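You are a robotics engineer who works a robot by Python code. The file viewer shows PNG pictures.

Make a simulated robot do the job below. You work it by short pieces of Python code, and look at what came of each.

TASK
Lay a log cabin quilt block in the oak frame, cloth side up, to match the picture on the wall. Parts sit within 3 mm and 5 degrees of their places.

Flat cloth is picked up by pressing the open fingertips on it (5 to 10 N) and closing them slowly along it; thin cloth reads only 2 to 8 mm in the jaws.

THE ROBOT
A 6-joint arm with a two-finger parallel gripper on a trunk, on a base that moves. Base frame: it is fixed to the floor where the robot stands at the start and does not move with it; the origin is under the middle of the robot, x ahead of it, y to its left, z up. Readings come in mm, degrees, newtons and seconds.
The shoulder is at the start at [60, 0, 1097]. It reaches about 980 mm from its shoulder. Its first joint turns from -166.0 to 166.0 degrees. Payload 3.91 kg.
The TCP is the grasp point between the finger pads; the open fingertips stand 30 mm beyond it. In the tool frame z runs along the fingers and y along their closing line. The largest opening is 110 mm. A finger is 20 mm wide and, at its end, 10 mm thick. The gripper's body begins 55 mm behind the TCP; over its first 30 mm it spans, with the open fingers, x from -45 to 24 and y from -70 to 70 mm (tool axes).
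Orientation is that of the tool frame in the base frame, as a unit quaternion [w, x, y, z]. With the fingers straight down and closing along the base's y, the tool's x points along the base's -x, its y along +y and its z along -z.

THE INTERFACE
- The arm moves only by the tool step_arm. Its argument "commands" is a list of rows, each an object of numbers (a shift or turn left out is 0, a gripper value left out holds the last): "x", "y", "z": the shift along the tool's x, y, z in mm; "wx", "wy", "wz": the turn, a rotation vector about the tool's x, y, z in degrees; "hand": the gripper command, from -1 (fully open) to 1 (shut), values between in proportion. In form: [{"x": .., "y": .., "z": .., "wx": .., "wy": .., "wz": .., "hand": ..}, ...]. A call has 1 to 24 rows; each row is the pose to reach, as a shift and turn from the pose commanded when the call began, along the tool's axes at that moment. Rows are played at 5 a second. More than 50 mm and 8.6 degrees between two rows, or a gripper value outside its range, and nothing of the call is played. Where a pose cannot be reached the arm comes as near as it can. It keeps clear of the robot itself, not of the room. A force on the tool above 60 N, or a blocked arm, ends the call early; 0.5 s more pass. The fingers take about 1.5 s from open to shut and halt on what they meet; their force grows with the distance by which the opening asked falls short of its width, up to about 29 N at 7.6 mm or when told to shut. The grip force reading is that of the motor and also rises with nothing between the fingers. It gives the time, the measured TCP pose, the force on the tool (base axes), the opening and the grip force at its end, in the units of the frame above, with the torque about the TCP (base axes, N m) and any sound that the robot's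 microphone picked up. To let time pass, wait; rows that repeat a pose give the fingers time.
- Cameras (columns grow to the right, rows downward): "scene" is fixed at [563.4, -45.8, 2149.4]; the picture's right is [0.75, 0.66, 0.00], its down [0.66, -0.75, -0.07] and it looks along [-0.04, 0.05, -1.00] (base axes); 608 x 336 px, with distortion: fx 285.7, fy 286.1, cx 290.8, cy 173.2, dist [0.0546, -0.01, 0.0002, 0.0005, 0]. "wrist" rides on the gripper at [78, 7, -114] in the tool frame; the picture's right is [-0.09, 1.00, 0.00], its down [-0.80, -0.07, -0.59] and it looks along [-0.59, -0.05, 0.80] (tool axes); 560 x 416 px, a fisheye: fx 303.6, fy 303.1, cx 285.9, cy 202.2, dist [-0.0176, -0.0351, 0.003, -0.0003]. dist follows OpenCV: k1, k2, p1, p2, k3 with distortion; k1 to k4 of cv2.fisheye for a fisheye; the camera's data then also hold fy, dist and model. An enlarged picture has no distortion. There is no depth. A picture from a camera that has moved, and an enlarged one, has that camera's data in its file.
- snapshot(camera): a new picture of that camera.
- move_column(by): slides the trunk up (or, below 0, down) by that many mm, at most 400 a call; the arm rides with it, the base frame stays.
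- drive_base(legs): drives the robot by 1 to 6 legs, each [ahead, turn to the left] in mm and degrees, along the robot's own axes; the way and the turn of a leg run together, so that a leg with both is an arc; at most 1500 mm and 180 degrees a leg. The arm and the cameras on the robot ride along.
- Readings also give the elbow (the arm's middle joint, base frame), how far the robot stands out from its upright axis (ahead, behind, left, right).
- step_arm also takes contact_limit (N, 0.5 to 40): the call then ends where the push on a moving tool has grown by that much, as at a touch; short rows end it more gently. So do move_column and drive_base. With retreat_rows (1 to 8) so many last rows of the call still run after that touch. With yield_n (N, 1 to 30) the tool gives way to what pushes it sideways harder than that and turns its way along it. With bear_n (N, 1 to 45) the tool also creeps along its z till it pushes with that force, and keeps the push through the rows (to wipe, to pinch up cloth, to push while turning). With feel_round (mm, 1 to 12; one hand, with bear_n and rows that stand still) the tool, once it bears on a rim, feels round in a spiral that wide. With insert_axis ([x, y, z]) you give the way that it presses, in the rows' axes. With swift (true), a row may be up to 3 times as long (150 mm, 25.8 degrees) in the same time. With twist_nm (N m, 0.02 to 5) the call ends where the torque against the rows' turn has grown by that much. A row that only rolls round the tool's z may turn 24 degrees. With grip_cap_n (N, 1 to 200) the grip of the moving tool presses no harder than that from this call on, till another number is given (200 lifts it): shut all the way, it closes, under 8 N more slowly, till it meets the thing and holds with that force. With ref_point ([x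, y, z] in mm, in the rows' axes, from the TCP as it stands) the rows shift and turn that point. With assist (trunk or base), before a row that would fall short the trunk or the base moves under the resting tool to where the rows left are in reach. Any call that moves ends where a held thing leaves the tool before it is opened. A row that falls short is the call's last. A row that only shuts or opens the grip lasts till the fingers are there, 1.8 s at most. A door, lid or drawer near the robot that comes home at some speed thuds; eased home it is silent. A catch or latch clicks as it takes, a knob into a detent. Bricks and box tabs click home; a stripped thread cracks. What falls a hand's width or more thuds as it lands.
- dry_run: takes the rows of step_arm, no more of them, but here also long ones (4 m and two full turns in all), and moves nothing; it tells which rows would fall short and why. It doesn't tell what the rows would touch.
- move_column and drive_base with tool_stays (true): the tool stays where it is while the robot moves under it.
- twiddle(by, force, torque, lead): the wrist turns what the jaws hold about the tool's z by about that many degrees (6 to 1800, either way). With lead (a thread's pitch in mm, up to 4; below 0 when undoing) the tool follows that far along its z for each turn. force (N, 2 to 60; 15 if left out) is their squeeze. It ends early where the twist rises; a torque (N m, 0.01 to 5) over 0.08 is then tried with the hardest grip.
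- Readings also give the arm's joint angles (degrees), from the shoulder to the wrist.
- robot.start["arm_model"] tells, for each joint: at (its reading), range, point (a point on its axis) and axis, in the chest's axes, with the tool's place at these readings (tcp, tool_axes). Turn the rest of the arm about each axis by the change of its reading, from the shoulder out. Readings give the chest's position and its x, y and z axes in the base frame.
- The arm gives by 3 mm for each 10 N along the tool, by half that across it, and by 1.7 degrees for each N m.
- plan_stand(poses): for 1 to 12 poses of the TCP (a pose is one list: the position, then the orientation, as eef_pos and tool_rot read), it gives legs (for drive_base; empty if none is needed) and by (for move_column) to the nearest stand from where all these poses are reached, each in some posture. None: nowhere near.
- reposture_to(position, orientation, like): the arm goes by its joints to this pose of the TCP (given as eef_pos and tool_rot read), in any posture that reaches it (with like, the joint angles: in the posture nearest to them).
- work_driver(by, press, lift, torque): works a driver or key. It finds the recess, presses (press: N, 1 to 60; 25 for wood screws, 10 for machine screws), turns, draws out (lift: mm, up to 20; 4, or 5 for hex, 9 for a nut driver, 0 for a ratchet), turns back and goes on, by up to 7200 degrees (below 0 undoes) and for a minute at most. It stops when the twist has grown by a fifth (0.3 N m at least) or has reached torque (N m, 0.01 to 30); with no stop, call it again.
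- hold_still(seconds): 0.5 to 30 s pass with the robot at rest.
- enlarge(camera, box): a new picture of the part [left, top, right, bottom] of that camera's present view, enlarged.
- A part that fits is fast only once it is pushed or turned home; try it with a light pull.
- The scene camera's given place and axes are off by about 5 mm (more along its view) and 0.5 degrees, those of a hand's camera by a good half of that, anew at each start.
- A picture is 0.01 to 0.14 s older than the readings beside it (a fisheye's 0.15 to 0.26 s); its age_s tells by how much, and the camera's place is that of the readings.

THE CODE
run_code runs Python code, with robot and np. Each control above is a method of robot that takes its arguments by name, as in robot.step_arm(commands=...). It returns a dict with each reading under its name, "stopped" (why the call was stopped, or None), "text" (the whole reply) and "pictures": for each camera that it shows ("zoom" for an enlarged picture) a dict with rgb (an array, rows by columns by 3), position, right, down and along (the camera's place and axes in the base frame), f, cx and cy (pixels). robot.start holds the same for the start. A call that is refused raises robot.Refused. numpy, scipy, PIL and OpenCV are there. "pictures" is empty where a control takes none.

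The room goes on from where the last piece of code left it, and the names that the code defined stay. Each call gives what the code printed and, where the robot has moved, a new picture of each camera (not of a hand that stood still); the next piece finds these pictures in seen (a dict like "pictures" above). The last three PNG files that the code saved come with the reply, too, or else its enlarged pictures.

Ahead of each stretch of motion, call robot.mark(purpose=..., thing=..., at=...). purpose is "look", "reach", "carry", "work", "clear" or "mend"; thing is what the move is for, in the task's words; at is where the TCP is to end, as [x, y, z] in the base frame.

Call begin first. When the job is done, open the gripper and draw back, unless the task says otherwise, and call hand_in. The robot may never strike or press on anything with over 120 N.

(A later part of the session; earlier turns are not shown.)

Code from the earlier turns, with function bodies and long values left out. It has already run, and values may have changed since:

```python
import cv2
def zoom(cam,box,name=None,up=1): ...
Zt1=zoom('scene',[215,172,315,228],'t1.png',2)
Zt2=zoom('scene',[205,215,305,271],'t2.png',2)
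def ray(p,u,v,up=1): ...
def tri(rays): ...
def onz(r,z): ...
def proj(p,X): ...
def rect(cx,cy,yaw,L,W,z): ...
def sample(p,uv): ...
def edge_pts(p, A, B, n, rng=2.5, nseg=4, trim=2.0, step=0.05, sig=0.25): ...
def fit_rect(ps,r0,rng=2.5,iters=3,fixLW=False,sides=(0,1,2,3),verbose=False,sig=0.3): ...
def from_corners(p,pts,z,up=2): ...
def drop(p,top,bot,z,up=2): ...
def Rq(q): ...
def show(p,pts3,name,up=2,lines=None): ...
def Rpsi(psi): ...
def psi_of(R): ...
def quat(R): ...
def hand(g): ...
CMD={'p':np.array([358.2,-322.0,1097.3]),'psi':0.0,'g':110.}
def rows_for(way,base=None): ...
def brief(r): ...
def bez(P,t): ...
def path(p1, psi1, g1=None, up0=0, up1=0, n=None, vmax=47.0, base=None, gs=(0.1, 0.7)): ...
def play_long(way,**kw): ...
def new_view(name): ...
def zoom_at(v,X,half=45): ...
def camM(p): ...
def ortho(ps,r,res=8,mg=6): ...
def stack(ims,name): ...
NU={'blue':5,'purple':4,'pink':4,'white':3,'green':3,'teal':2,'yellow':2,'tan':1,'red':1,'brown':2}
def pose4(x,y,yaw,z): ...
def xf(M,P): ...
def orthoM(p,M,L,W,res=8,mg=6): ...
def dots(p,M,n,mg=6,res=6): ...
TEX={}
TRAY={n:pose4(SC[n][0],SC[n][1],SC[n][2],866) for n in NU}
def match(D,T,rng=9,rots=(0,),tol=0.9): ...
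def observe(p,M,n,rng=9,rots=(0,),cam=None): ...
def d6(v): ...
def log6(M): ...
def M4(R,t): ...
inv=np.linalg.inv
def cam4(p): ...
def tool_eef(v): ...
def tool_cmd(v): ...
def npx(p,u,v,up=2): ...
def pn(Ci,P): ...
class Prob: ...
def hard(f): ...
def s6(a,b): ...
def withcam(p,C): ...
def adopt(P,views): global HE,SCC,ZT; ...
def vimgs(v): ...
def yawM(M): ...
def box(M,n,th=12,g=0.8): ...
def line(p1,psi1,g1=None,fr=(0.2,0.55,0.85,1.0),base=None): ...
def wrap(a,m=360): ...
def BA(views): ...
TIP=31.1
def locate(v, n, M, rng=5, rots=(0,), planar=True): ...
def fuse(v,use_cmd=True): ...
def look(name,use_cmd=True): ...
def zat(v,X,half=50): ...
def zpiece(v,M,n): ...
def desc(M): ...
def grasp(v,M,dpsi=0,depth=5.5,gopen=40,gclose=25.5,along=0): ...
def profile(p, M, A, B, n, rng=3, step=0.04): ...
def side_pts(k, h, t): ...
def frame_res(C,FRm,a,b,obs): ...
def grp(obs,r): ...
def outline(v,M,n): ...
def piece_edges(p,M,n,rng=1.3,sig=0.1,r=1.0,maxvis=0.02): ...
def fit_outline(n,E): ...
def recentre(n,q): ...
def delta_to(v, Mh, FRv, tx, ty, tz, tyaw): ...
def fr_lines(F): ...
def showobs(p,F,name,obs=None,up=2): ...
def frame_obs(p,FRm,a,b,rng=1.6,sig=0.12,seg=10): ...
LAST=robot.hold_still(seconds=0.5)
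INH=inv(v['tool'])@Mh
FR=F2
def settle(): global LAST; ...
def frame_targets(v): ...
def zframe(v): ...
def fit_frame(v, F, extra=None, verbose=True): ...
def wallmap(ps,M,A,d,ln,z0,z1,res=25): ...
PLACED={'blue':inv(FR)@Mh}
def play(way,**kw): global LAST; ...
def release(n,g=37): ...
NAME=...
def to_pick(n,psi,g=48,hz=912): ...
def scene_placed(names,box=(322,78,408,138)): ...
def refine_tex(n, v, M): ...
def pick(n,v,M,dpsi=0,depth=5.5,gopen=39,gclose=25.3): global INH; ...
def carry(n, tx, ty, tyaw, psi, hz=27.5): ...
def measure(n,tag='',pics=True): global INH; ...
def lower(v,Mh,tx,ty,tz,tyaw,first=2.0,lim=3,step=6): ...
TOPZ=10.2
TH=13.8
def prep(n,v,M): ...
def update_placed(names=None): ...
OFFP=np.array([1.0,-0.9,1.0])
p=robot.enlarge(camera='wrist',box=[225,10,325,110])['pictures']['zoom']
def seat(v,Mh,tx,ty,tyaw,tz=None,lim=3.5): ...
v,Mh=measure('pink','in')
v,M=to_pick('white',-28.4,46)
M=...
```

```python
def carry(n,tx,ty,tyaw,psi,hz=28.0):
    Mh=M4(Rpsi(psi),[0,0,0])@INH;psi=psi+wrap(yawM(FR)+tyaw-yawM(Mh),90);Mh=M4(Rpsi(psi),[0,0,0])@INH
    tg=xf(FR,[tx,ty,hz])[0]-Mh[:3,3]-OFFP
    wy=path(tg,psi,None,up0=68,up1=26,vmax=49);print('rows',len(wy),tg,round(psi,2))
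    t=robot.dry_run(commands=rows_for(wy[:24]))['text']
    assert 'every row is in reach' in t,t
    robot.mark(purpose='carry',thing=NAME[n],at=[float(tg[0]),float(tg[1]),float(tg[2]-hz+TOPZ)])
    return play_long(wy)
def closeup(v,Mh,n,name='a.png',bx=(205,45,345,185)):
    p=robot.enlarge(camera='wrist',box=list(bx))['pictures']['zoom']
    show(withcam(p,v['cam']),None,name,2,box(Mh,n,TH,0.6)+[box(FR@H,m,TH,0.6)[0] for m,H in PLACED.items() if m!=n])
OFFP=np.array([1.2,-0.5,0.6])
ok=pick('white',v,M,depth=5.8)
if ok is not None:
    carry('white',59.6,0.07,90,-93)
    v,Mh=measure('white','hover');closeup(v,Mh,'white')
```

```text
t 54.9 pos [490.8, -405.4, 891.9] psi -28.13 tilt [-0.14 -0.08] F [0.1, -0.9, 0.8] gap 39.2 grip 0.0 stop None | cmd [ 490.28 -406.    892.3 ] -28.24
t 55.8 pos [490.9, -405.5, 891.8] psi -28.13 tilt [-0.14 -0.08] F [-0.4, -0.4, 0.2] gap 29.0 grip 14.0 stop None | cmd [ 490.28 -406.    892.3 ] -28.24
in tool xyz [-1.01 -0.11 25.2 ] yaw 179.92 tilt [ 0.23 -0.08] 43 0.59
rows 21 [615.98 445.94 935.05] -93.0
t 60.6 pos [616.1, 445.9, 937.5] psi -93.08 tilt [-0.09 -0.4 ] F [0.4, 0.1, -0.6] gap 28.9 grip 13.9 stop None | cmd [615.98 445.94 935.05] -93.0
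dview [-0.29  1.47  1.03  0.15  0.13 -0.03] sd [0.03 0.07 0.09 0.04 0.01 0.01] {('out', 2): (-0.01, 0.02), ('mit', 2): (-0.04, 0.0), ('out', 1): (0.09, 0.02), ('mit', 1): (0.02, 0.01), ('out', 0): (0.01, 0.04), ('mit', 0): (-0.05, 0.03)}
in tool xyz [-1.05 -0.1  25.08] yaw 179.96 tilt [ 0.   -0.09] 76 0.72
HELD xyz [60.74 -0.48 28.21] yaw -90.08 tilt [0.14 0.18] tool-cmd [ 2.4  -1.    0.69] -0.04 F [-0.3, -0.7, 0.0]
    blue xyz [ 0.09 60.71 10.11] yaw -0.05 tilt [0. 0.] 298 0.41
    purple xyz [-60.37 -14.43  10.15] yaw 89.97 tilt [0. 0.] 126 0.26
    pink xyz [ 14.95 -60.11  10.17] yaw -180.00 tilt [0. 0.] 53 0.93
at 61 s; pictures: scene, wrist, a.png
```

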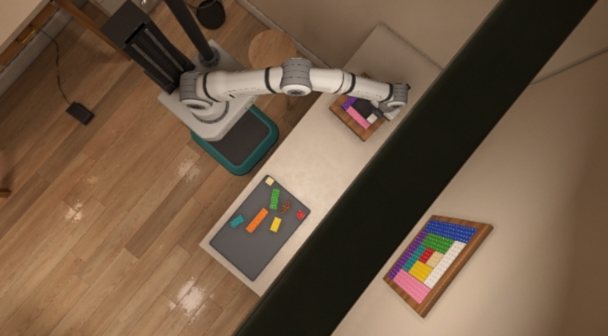

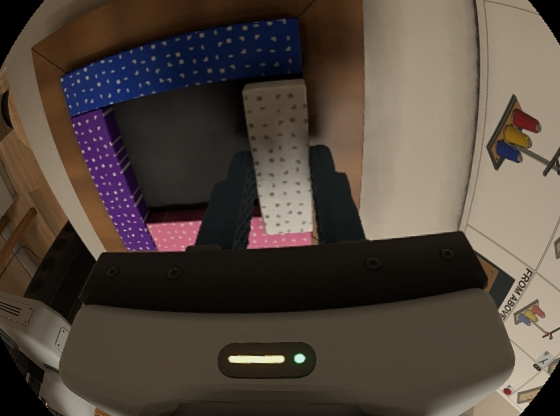

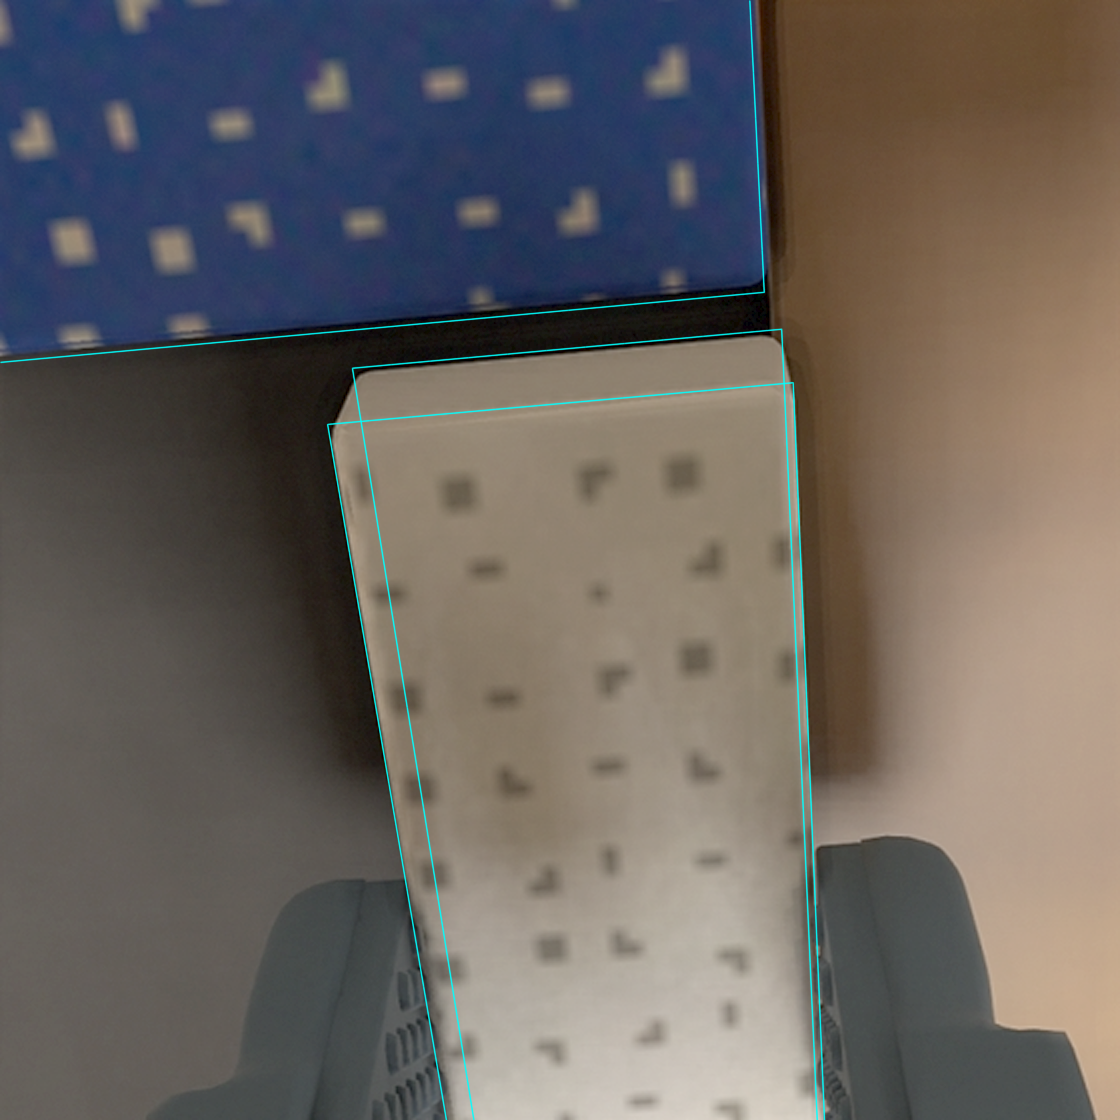

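```python
r=lower(v,Mh,59.9,0.3,15.2,-90,first=1.5)
v,Mh=measure('white','low')
```

```text
delta [ -0.81   0.82 -13.01] 0.08
t 62.2 pos [615.2, 446.1, 921.7] psi -93.08 tilt [-0.09 -0.4 ] F [-0.1, 1.3, 0.4] gap 28.9 grip 13.8 stop None | cmd [615.18 446.76 922.04] -92.92
dview [-0.01  1.34  0.41  0.18  0.08 -0.06] sd [0.03 0.06 0.08 0.04 0.01 0.01] {('out', 1): (0.08, 0.04), ('mit', 1): (0.01, 0.02), ('out', 2): (0.0, 0.01), ('in', 0): (0.09, 0.0), ('out', 0): (-0.0, 0.05), ('mit', 0): (-0.08, 0.03)}
in tool xyz [-1.04 -0.08 25.05] yaw 179.93 tilt [ 0.01 -0.18] 44 0.76
HELD xyz [59.14  0.64 14.23] yaw -90.03 tilt [0.14 0.2 ] tool-cmd [ 1.69 -0.62 -0.31] -0.1 F [0.7, 0.4, 0.0]
    blue xyz [ 0.22 60.76 10.09] yaw -0.01 tilt [0. 0.] 275 0.46
    purple xyz [-60.15 -14.38  10.24] yaw 90.00 tilt [0. 0.] 132 0.32
    pink xyz [ 15.19 -60.22  10.06] yaw -179.83 tilt [0. 0.] 8 2.49
at 63 s; pictures: scene, wrist, 412_zoom.png, 413_zoom.png, 414_zoom.png
```

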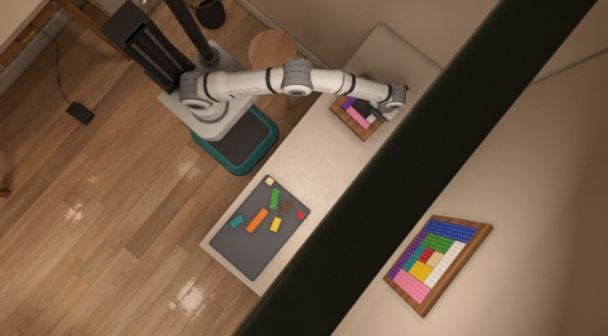

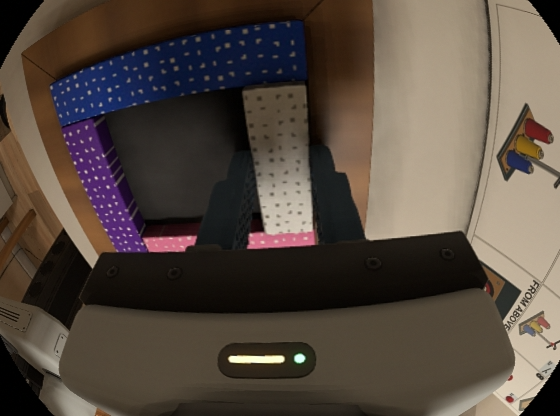

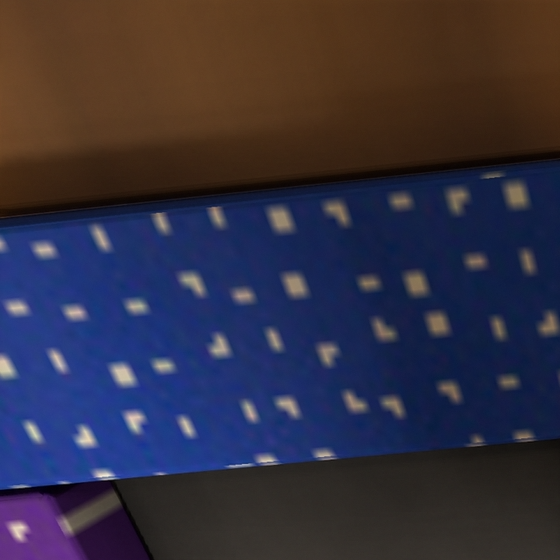

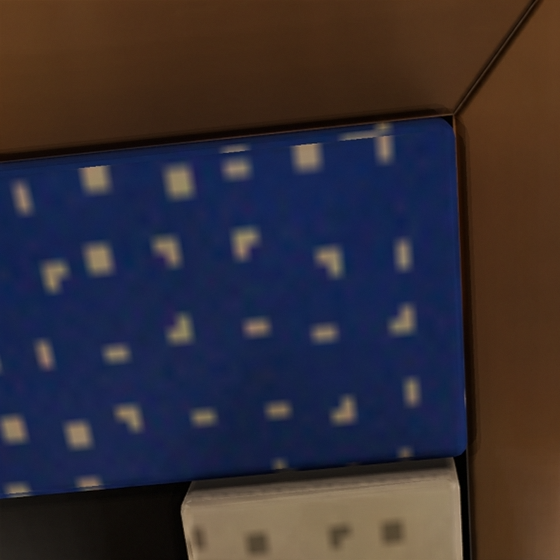

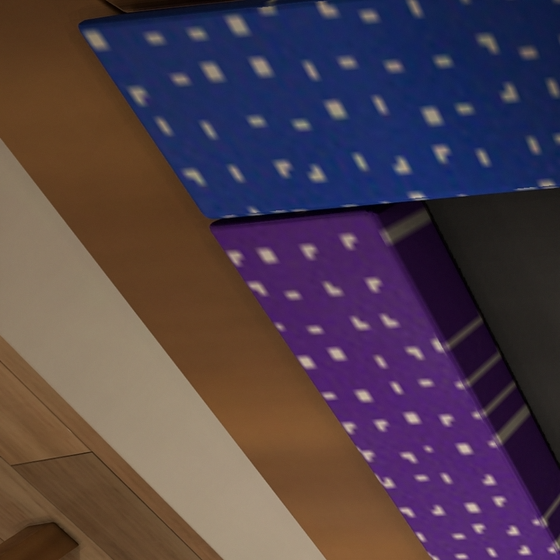

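```python
r=seat(v,Mh,61.0,0.45,-90,tz=TOPZ+0.3)
v,Mh=measure('white','in')
```

```text
delta [ 1.84 -0.29 -3.73] 0.03
t 63.7 pos [617.8, 445.6, 919.5] psi -93.08 tilt [-0.17 -0.32] F [-0.1, 0.6, 0.2] gap 28.9 grip 14.0 stop None | cmd [617.02 446.47 918.31] -92.89
dview [ 0.27  0.52  0.93  0.21  0.06 -0.1 ] sd [0.03 0.07 0.1  0.05 0.01 0.01] {('out', 1): (0.06, 0.03), ('mit', 1): (0.03, 0.02), ('out', 2): (-0.02, 0.02), ('out', 0): (0.0, 0.02), ('mit', 0): (0.0, 0.03)}
in tool xyz [-1.06 -0.09 25.11] yaw 179.93 tilt [ 0.01 -0.1 ] 50 0.69
HELD xyz [60.78  0.62 10.73] yaw -89.97 tilt [0.21 0.2 ] tool-cmd [ 1.48 -0.41 -0.02] -0.07 F [-0.4, -0.4, -0.3]
    blue xyz [ 0.17 60.76 10.08] yaw -0.01 tilt [0. 0.] 277 0.46
    purple xyz [-60.22 -14.4   10.2 ] yaw 89.98 tilt [0. 0.] 129 0.37
    pink xyz [ 15.2  -60.06  10.33] yaw -179.78 tilt [0. 0.] 9 1.61
at 64 s; pictures: scene, wrist, 433_zoom.png, 434_zoom.png, 435_zoom.png
```

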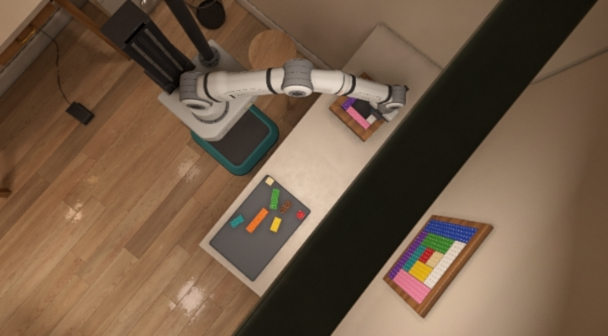

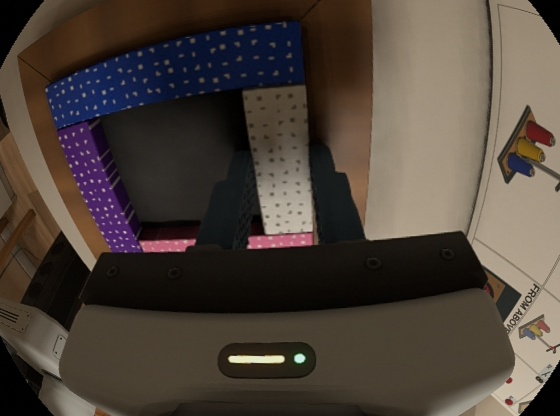

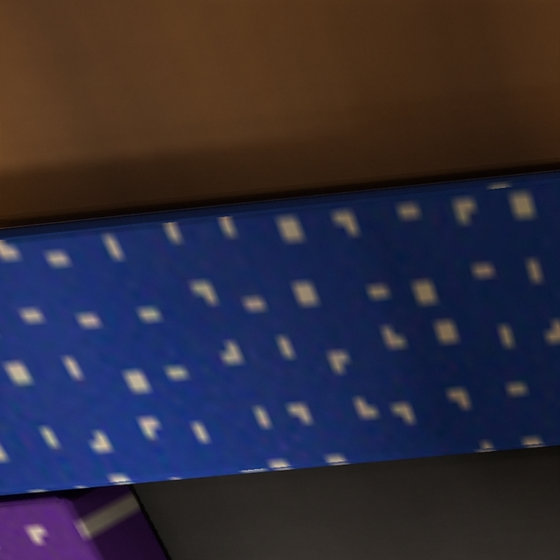

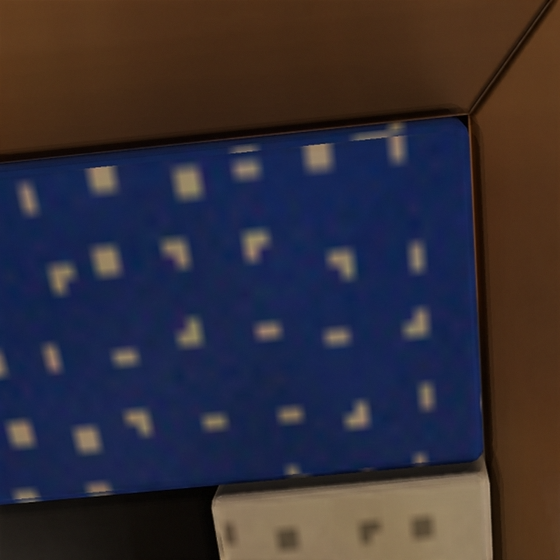

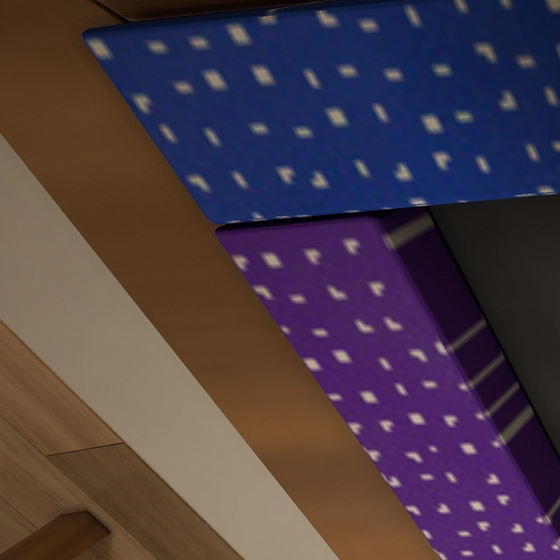

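```python
PLACED['white']=inv(FR)@Mh
ORG=np.array([onz(ray(withcam(Zt1,SCC),*q,2),ZT) for q in [(590,425),(648,473)]]+[onz(ray(withcam(Zt2,SCC),*q,2),ZT) for q in [(557,216),(497,167)]])[:,:2]
def clearance(n,psi,g):
    R=Rpsi(psi);out={}
    F=np.array([TRAY[n][:3,3]+R@[x,s*y,0] for x in np.linspace(-10,10,9) for y in (g/2,g/2+11) for s in(-1,1)])[:,:2]
    polys={m:box(TRAY[m],m)[0][:,:2] for m in NU if m!=n and m not in PLACED};polys['orange']=ORG
    for m,pl in polys.items(): out[m]=round(min(-cv2.pointPolygonTest(pl.astype(np.float32),(float(a),float(b)),True) for a,b in F),1)
    return sorted(out.items(),key=lambda x:x[1])[:2]
for n,psi,g in [('green',-57.5,44),('teal',-13.1,74),('yellow',-70.8,44),('tan',5.5,44),('red',11.7,44)]: print(n,clearance(n,psi,g))
release('white')
v,M=to_pick('green',-57.5,46)
ps=update_placed()
if M is not None: M=prep('green',v,M)
```

```text
green [('brown', 11.9), ('orange', 36.8)]
teal [('orange', 29.2), ('green', 104.6)]
yellow [('orange', 24.8), ('brown', 44.5)]
tan [('green', 21.5), ('orange', 85.8)]
red [('brown', 44.3), ('yellow', 59.3)]
t 64.8 pos [618.0, 445.6, 919.2] psi -93.08 tilt [-0.09 -0.4 ] F [-0.1, -0.7, -0.4] gap 36.8 grip 0.2 stop None | cmd [617.02 446.47 918.31] -92.89
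rows 15
t 68.4 pos [528.1, -120.9, 910.6] psi -57.49 tilt [ 0.2  -0.11] F [0.1, -0.4, -0.5] gap 45.6 grip 0.0 stop None | cmd [ 528.45 -120.95  912.  ] -57.5
piece xyz [ 528.69 -120.04  866.67] yaw -57.51 tilt [0. 0.] 40 1.09 moved [0.23 0.91 0.06] tool-cmd [ 0.02  0.66 -1.09] -0.06
scene blue [-0.13 60.47 -0.06] 134 0.48
scene purple [-60.55 -14.64  90.  ] 106 0.41
scene pink [ 14.77 -60.43 179.95] 114 0.65
scene white [ 60.43   0.3  -89.99] 88 0.61
tex (np.float64(0.026744123554312518), np.float64(0.43655404097621187))
outline [-0.07  0.01  0.11] {0: (0.0, 3), 1: (-0.0, 7), 3: (-0.02, 8)}
at 69 s; pictures: scene, wrist, b.png, a.png
```

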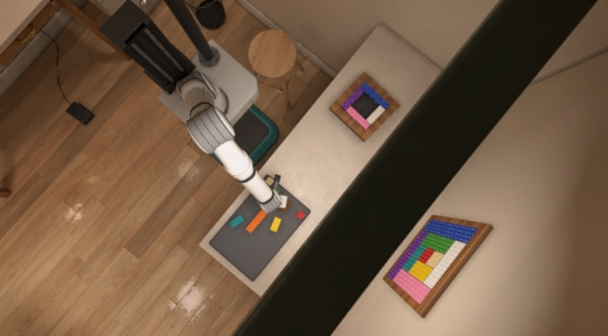

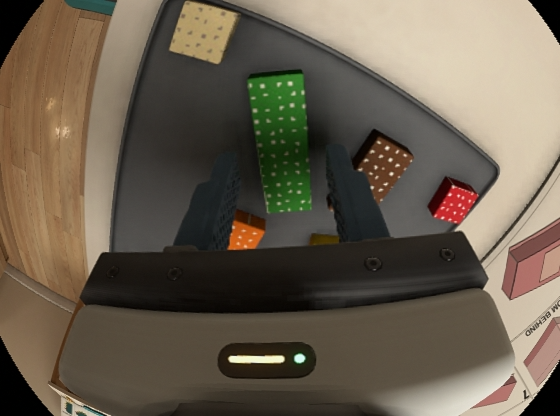

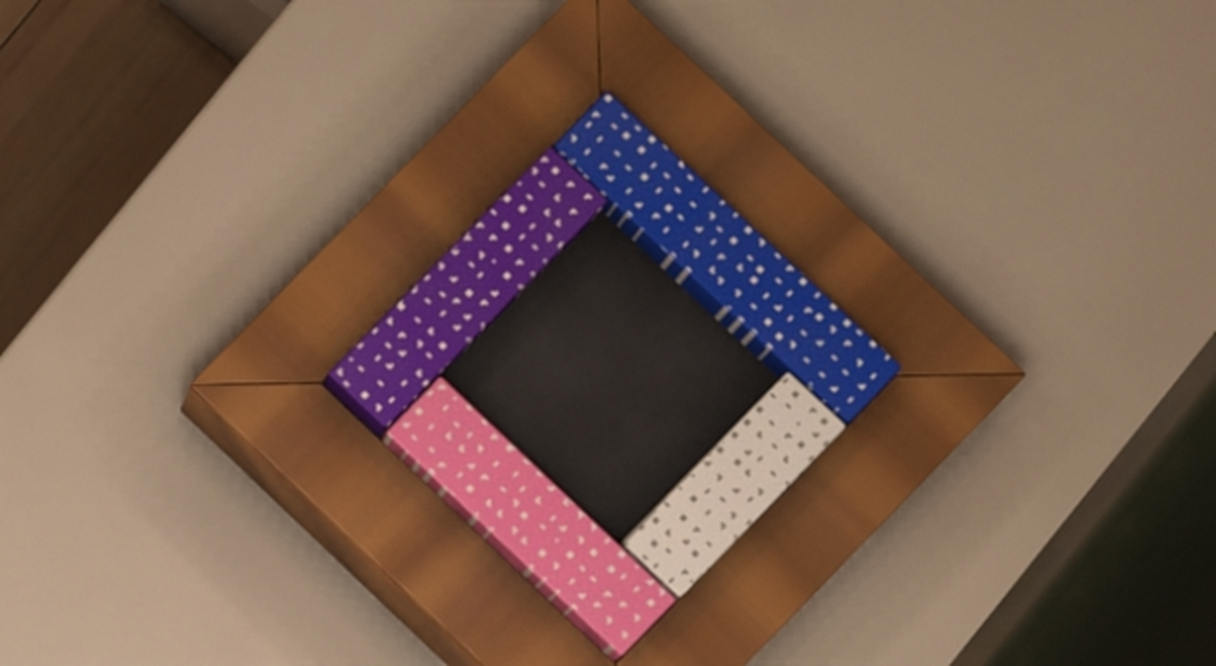

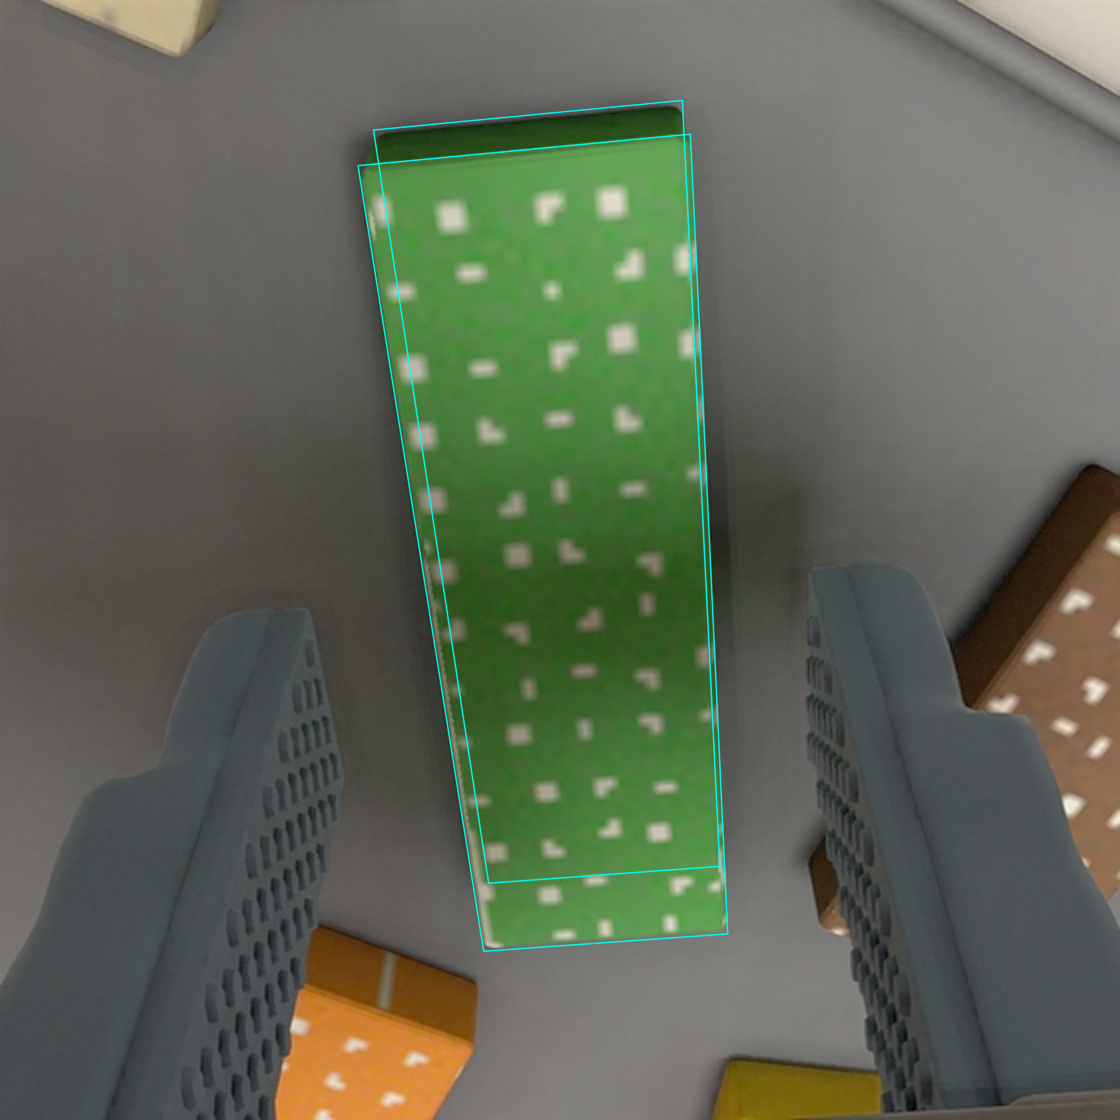

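```python
OFFP=np.array([1.2,-0.5,0.6])
ok=pick('green',v,M,depth=5.0)
if ok is not None:
    carry('green',-0.05,30.3,0,-3)
    v,Mh=measure('green','hover');closeup(v,Mh,'green')
```

```text
t 70.0 pos [529.4, -121.4, 894.9] psi -57.49 tilt [ 0.2  -0.11] F [0.0, 0.4, -0.6] gap 38.7 grip 0.0 stop None | cmd [ 528.64 -120.64  893.56] -57.34
t 71.0 pos [529.2, -120.3, 895.2] psi -57.49 tilt [ 0.2  -0.11] F [-0.2, 0.5, -0.5] gap 29.0 grip 13.7 stop None | cmd [ 528.64 -120.64  893.56] -57.34
in tool xyz [-0.45 -0.06 26.9 ] yaw 179.86 tilt [-0.33 -0.02] 38 0.55
rows 16 [557.34 478.25 936.76] -3.06
t 74.8 pos [557.8, 479.2, 937.9] psi -3.09 tilt [-0.   -0.11] F [-0.2, -1.0, -0.2] gap 29.0 grip 13.8 stop None | cmd [557.34 478.25 936.76] -3.06
dview [-0.61 -1.27  1.81  0.09  0.29  0.32] sd [0.03 0.12 0.08 0.06 0.02 0.01] {('out', 2): (-0.03, 0.15), ('mit', 2): (-0.0, 0.02), ('out', 3): (-0.0, 0.01), ('mit', 1): (0.05, 0.03), ('out', 1): (0.18, 0.56)}
in tool xyz [-0.37 -0.07 26.81] yaw 179.83 tilt [-0.3  -0.02] 72 0.55
HELD xyz [-0.06 29.82 26.85] yaw -0.33 tilt [0.61 0.27] tool-cmd [ 1.39 -0.84 -0.64] -0.36 F [0.1, -0.7, -1.2]
    blue xyz [ 0.49 59.69  9.02] yaw -0.34 tilt [0. 0.] 108 1.24
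    purple xyz [-60.4  -15.17   9.55] yaw 89.70 tilt [0. 0.] 164 0.38
    pink xyz [ 14.86 -61.58   8.71] yaw 179.87 tilt [0. 0.] 146 0.52
    white xyz [60.65 -0.81  8.91] yaw -90.16 tilt [0. 0.] 48 1.71
at 75 s; pictures: scene, wrist, a.png
```

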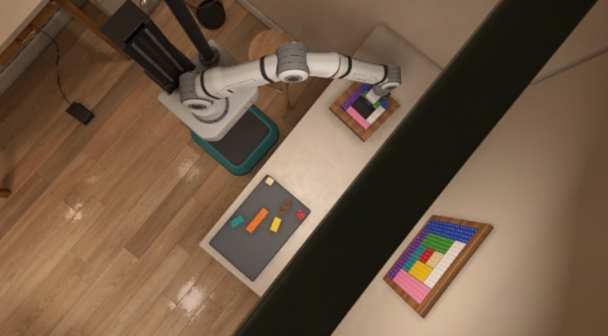

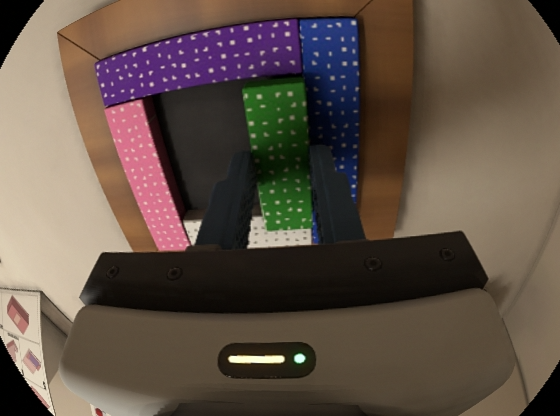

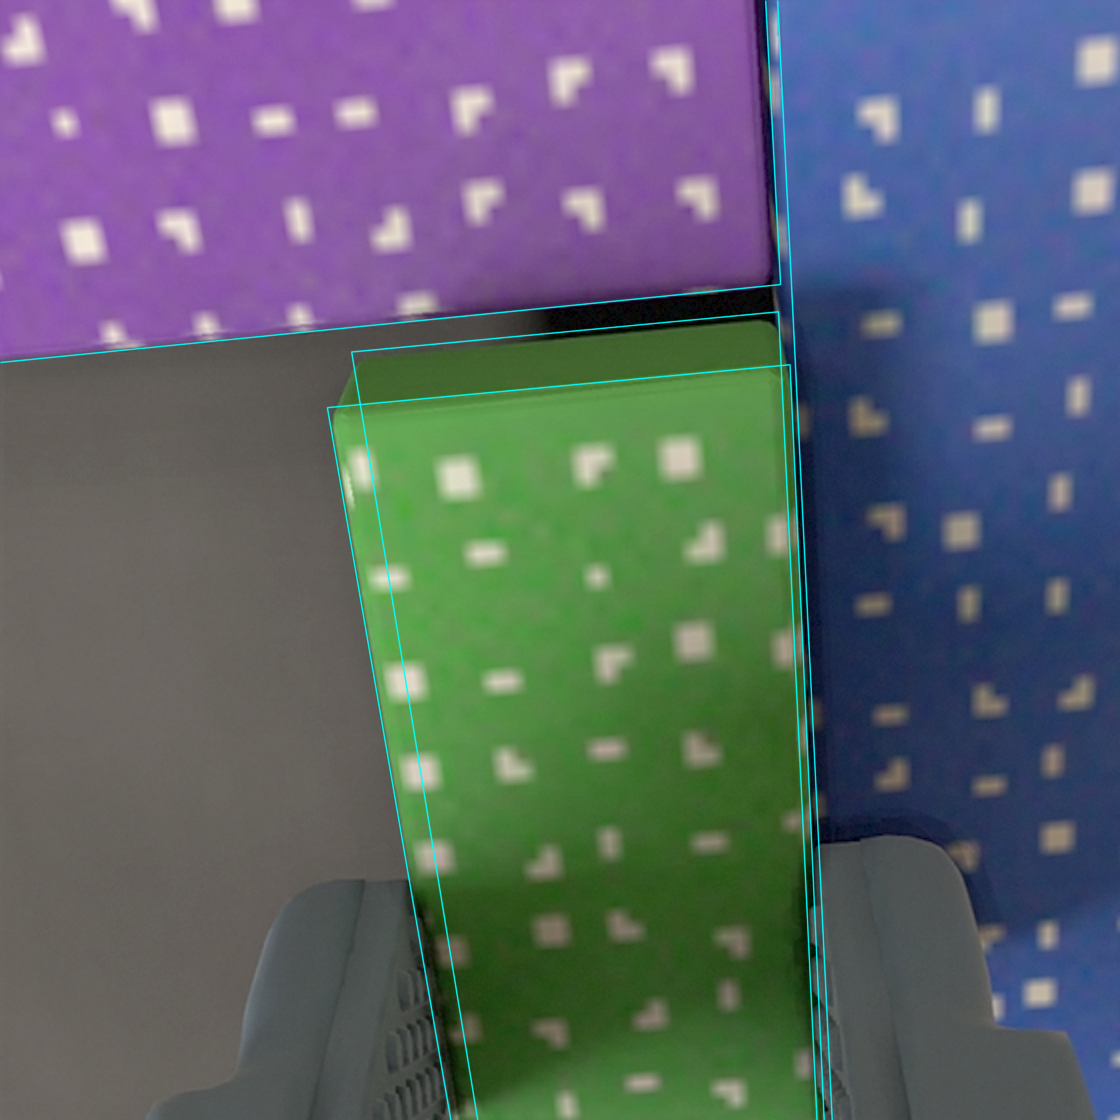

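```python
def fit_view(v,n):
    fuse(v,False);T0=v['tool'].copy();q=np.zeros(6)
    for it in range(2):
        P=Prob();P.par={'d':q};P.add(hard(lambda d:d/s6(1.0,.12)),'d');cnt={}
        for m,H in PLACED.items():
            if m==n: continue
            obs=[o for p in v['imgs'] for o in [observe(p,FR@H,m,3.5 if it==0 else 1.5,cam=v['cam'])] if o]
            if not obs: continue
            ids=np.concatenate([o[0] for o in obs]);uv=np.vstack([o[1] for o in obs]);f_=np.concatenate([np.full(len(o[0]),min(o[2],1200)) for o in obs]);cnt[m]=len(ids)
            P.par[m]=np.zeros(4);P.add(lambda e:e/np.array([.08,.08,.1,.06]),m)
            P.add((lambda H,X,uv,f_:lambda d,e:(pn(inv(T0@d6(d)@HE),xf(FR@pose4(e[0],e[1],0,e[2])@H@pose4(0,0,e[3],0),X))-uv)*f_[:,None]/0.6)(H,TEX[m][ids],uv,f_),'d',m)
        P.solve(4,huber=30);P.solve(12);q=P.par['d'];v['tool']=T0@d6(q);v['cam']=v['tool']@HE
    v['full_c']=withcam(v['full'],v['cam'])
    v['placed']={m:pose4(P.par[m][0],P.par[m][1],0,P.par[m][2])@PLACED[m]@pose4(0,0,P.par[m][3],0) for m in cnt}
    print('dview',q,'sd',P.sd['d']);print({m:(cnt[m],np.round(P.par[m],2).tolist()) for m in cnt})
def remeasure(v,n):
    global INH
    fit_view(v,n)
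    Mh,k,e=locate(v,n,v['tool']@INH,rng=3,planar=False);INH=inv(v['tool'])@Mh
    print('in tool',desc(INH),k,round(e,2));H=inv(FR)@Mh
    print('HELD',desc(H),'tool-cmd',v['tool'][:3,3]-CMD['p'],round(psi_of(v['tool'][:3,:3])-CMD['psi'],2),'F',LAST['contact_force'])
    B=box(H,n,TH,0.6)[1][:,:2];g={}
    for m,Hm in v['placed'].items():
        pl=box(Hm,m,TH,0.6)[0][:,:2]
        d1=min(-cv2.pointPolygonTest(pl.astype(np.float32),(float(a),float(b)),True) for k in range(4) for a,b in np.linspace(B[k],B[(k+1)%4],12))
        if d1<6: g[m]=round(d1,2)
    tips=xf(inv(FR)@v['tool'],[[0,s*20,TIP] for s in(-1,1)])[:,2]
    print('gaps at its foot',g,'foot over tops %.2f'%(H[2,3]-TH-TOPZ),'tips over tops',tips-TOPZ)
    return Mh
def measure2(n,tag=''):
    settle();v=look(n+'_'+tag,False);zpiece(v,v['tool']@INH,n)
    for m,H in PLACED.items():
        if m==n: continue
        L=NU[m]*30
        for t in ([0] if L<=30 else np.linspace(-L/2+18,L/2-18,max(2,int(L/45)))):
            X=xf(FR@H,[t,0])[0];u=proj(v['full_c'],X)[0]
            if 40<u[0]<520 and -10<u[1]<245: zat(v,X,48)
    return v,remeasure(v,n)
Mh=remeasure(v,'green')
```

```text
dview [ 0.   -0.49  0.76  0.06 -0.01  0.04] sd [0.05 0.05 0.07 0.03 0.03 0.03]
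{'blue': (109, [0.05, 0.03, -0.05, 0.03]), 'purple': (165, [-0.01, -0.02, 0.04, -0.02]), 'pink': (135, [-0.04, 0.0, -0.01, 0.03]), 'white': (40, [0.0, -0.0, 0.03, 0.02])}
in tool xyz [-0.37 -0.07 26.81] yaw 179.83 tilt [-0.3  -0.01] 72 0.55
HELD xyz [-0.53 30.62 27.9 ] yaw -0.05 tilt [0.31 0.26] tool-cmd [ 0.82 -0.02  0.4 ] -0.08 F [0.1, -0.7, -1.2]
gaps at its foot {'blue': 0.52, 'purple': 0.53, 'white': 1.61} foot over tops 3.90 tips over tops [13.5  13.32]
at 75 s; pictures: none, as the robot has not moved
```

```python
def relz(clear=0.7): return TOPZ+clear+(TIP-INH[2,3])
r=lower(v,Mh,0.05,30.5,relz(),0,first=1.5)
v,Mh=measure2('green','low');closeup(v,Mh,'green')
```

```text
delta [  0.57  -0.15 -12.71] 0.05
t 76.3 pos [559.3, 479.0, 923.8] psi -3.09 tilt [-0.   -0.11] F [-0.1, -0.1, 0.1] gap 29.0 grip 13.8 stop None | cmd [557.92 478.1  924.05] -3.02
dview [ 0.25 -0.19  0.34  0.01 -0.03  0.05] sd [0.06 0.05 0.07 0.04 0.05 0.03]
{'blue': (42, [0.02, 0.06, -0.01, 0.03]), 'purple': (57, [-0.03, -0.04, -0.0, -0.01]), 'pink': (34, [-0.06, 0.01, 0.02, 0.03]), 'white': (28, [0.07, -0.03, -0.01, 0.01])}
in tool xyz [-0.4  -0.07 26.86] yaw 179.82 tilt [-0.25  0.01] 46 0.57
HELD xyz [-0.01 30.91 14.54] yaw -0.03 tilt [0.2  0.22] tool-cmd [ 0.73  0.38 -0.2 ] -0.11 F [-0.1, -0.8, 0.9]
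gaps at its foot {'blue': 0.26, 'purple': 1.11, 'white': 1.14} foot over tops -9.46 tips over tops [0.17 0.02]
at 77 s; pictures: scene, wrist, a.png
```

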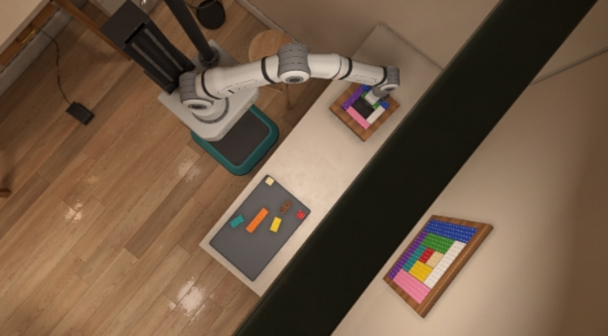

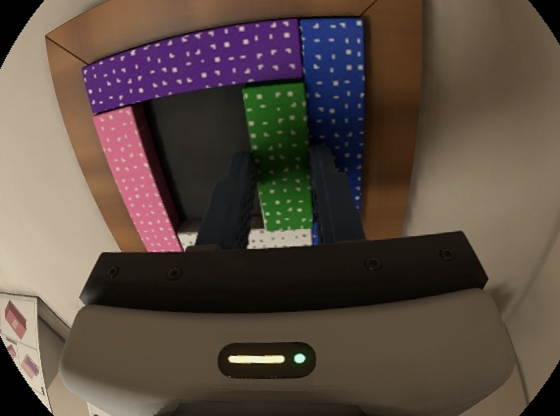

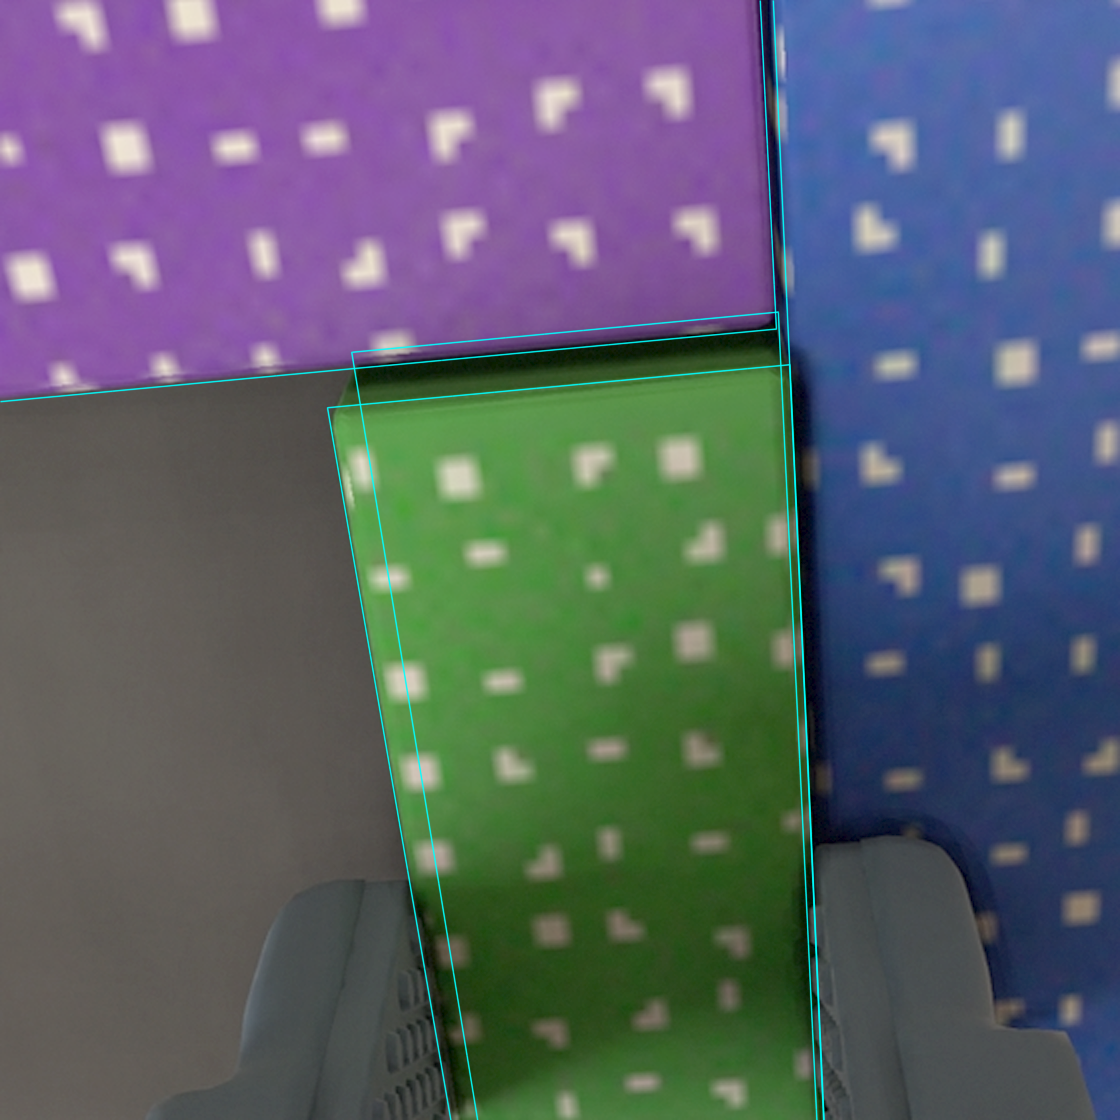

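```python
PLACED['green']=inv(FR)@Mh
release('green',35.5)
v,M=to_pick('teal',-13.1,76)
ps=update_placed()
if M is not None: M=prep('teal',v,M)
```

```text
t 77.6 pos [559.4, 479.0, 923.8] psi -3.09 tilt [-0.   -0.11] F [-0.7, -0.2, 1.8] gap 35.8 grip 0.0 stop None | cmd [557.92 478.1  924.05] -3.02
rows 20
t 82.1 pos [470.6, -304.4, 912.8] psi -12.86 tilt [-0.13 -0.1 ] F [0.7, -0.3, -0.2] gap 76.0 grip 0.2 stop None | cmd [ 470.05 -303.03  912.  ] -13.1
piece xyz [ 469.98 -302.82  867.14] yaw 76.91 tilt [0. 0.] 40 0.63 moved [-0.07  0.21  0.52] tool-cmd [ 0.86 -1.26  0.34] 0.23
scene blue [-0.13 60.47 -0.06] 134 0.48
scene purple [-60.55 -14.64  90.  ] 106 0.41
scene pink [ 14.77 -60.43 179.95] 114 0.67
scene white [ 60.43   0.31 -90.  ] 88 0.6
scene green [ 0.06 30.68 -0.09] 74 0.45
tex (np.float64(0.014442959664791), np.float64(0.05327783585140011))
outline [-0.27  0.25 -0.24] {0: (-0.03, 3), 2: (-0.03, 2), 3: (0.0, 12)}
at 83 s; pictures: scene, wrist, b.png, a.png
```

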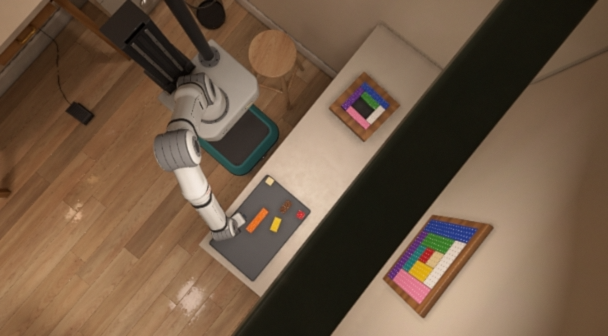

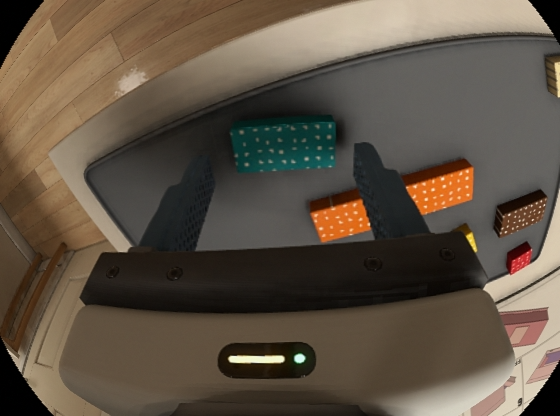

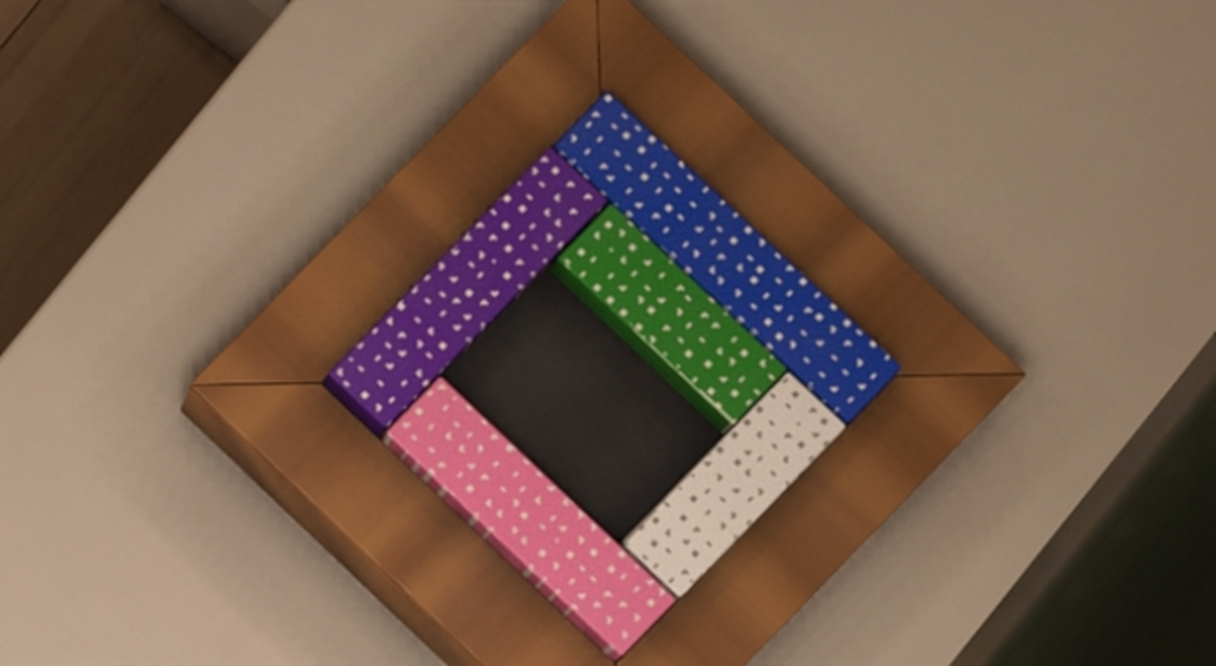

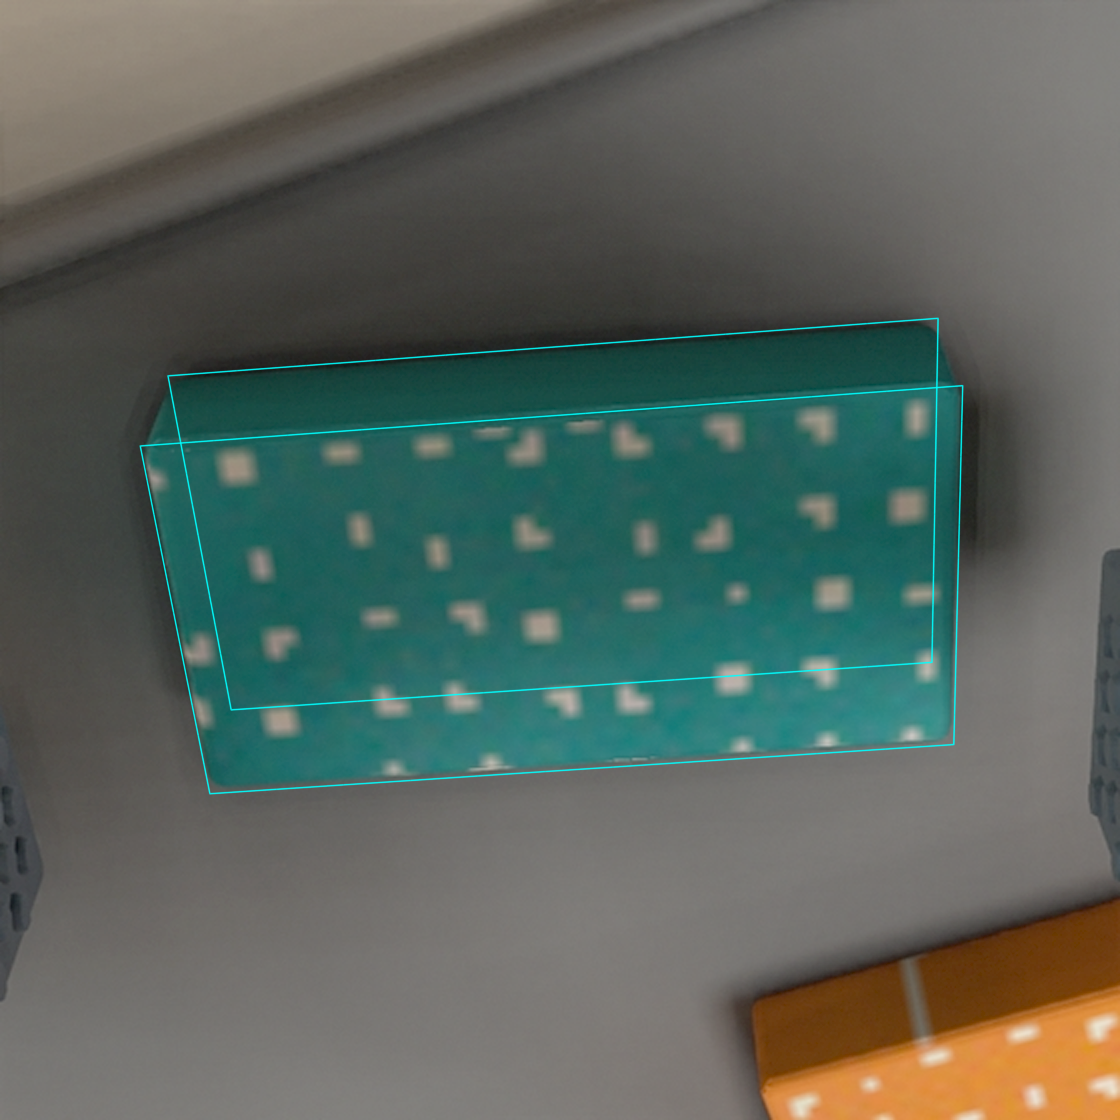

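```python
OFFP=np.array([0.8,0.0,0.4])
ok=pick('teal',v,M,dpsi=90,depth=4.7,gopen=69,gclose=55.3)
if ok is not None:
    carry('teal',-30.3,-14.87,90,-3)
    v,Mh=measure2('teal','hover');closeup(v,Mh,'teal',bx=(195,75,365,225))
```

```text
t 84.1 pos [468.9, -302.3, 894.0] psi -13.44 tilt [-0.21  0.14] F [-0.3, -0.3, -0.3] gap 69.3 grip 0.0 stop None | cmd [ 468.82 -301.77  892.9 ] -13.56
t 84.8 pos [469.0, -302.2, 894.0] psi -13.44 tilt [-0.23  0.03] F [-0.6, 0.1, 0.9] gap 58.9 grip 11.6 stop None | cmd [ 468.82 -301.77  892.9 ] -13.56
in tool xyz [-1.1  -0.1  27.04] yaw 89.92 tilt [ 0.59 -0.27] 36 0.69
rows 19 [524.57 434.26 937.09] -3.01
t 89.2 pos [526.5, 433.2, 937.9] psi -3.44 tilt [ 0.23 -0.01] F [-0.3, 0.6, 0.0] gap 58.9 grip 11.7 stop None | cmd [524.57 434.26 937.09] -3.01
dview [ 0.07 -0.78  0.23 -0.   -0.01 -0.05] sd [0.06 0.07 0.08 0.05 0.05 0.03]
{'blue': (79, [0.04, 0.05, 0.0, 0.03]), 'purple': (49, [-0.01, -0.02, 0.03, -0.01]), 'pink': (14, [-0.04, -0.03, -0.04, 0.0]), 'green': (10, [0.01, 0.01, 0.01, 0.01])}
in tool xyz [-1.1  -0.08 26.87] yaw 89.90 tilt [ 0.47 -0.3 ] 36 0.45
HELD xyz [-29.49 -16.98  28.28] yaw 89.74 tilt [-0.68 -0.32] tool-cmd [ 1.41 -2.16  0.5 ] -0.28 F [-0.5, 0.2, -0.4]
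gaps at its foot {'purple': 1.69, 'pink': -0.94, 'green': 3.18} foot over tops 4.28 tips over tops [13.84 13.85]
at 90 s; pictures: scene, wrist, a.png
```

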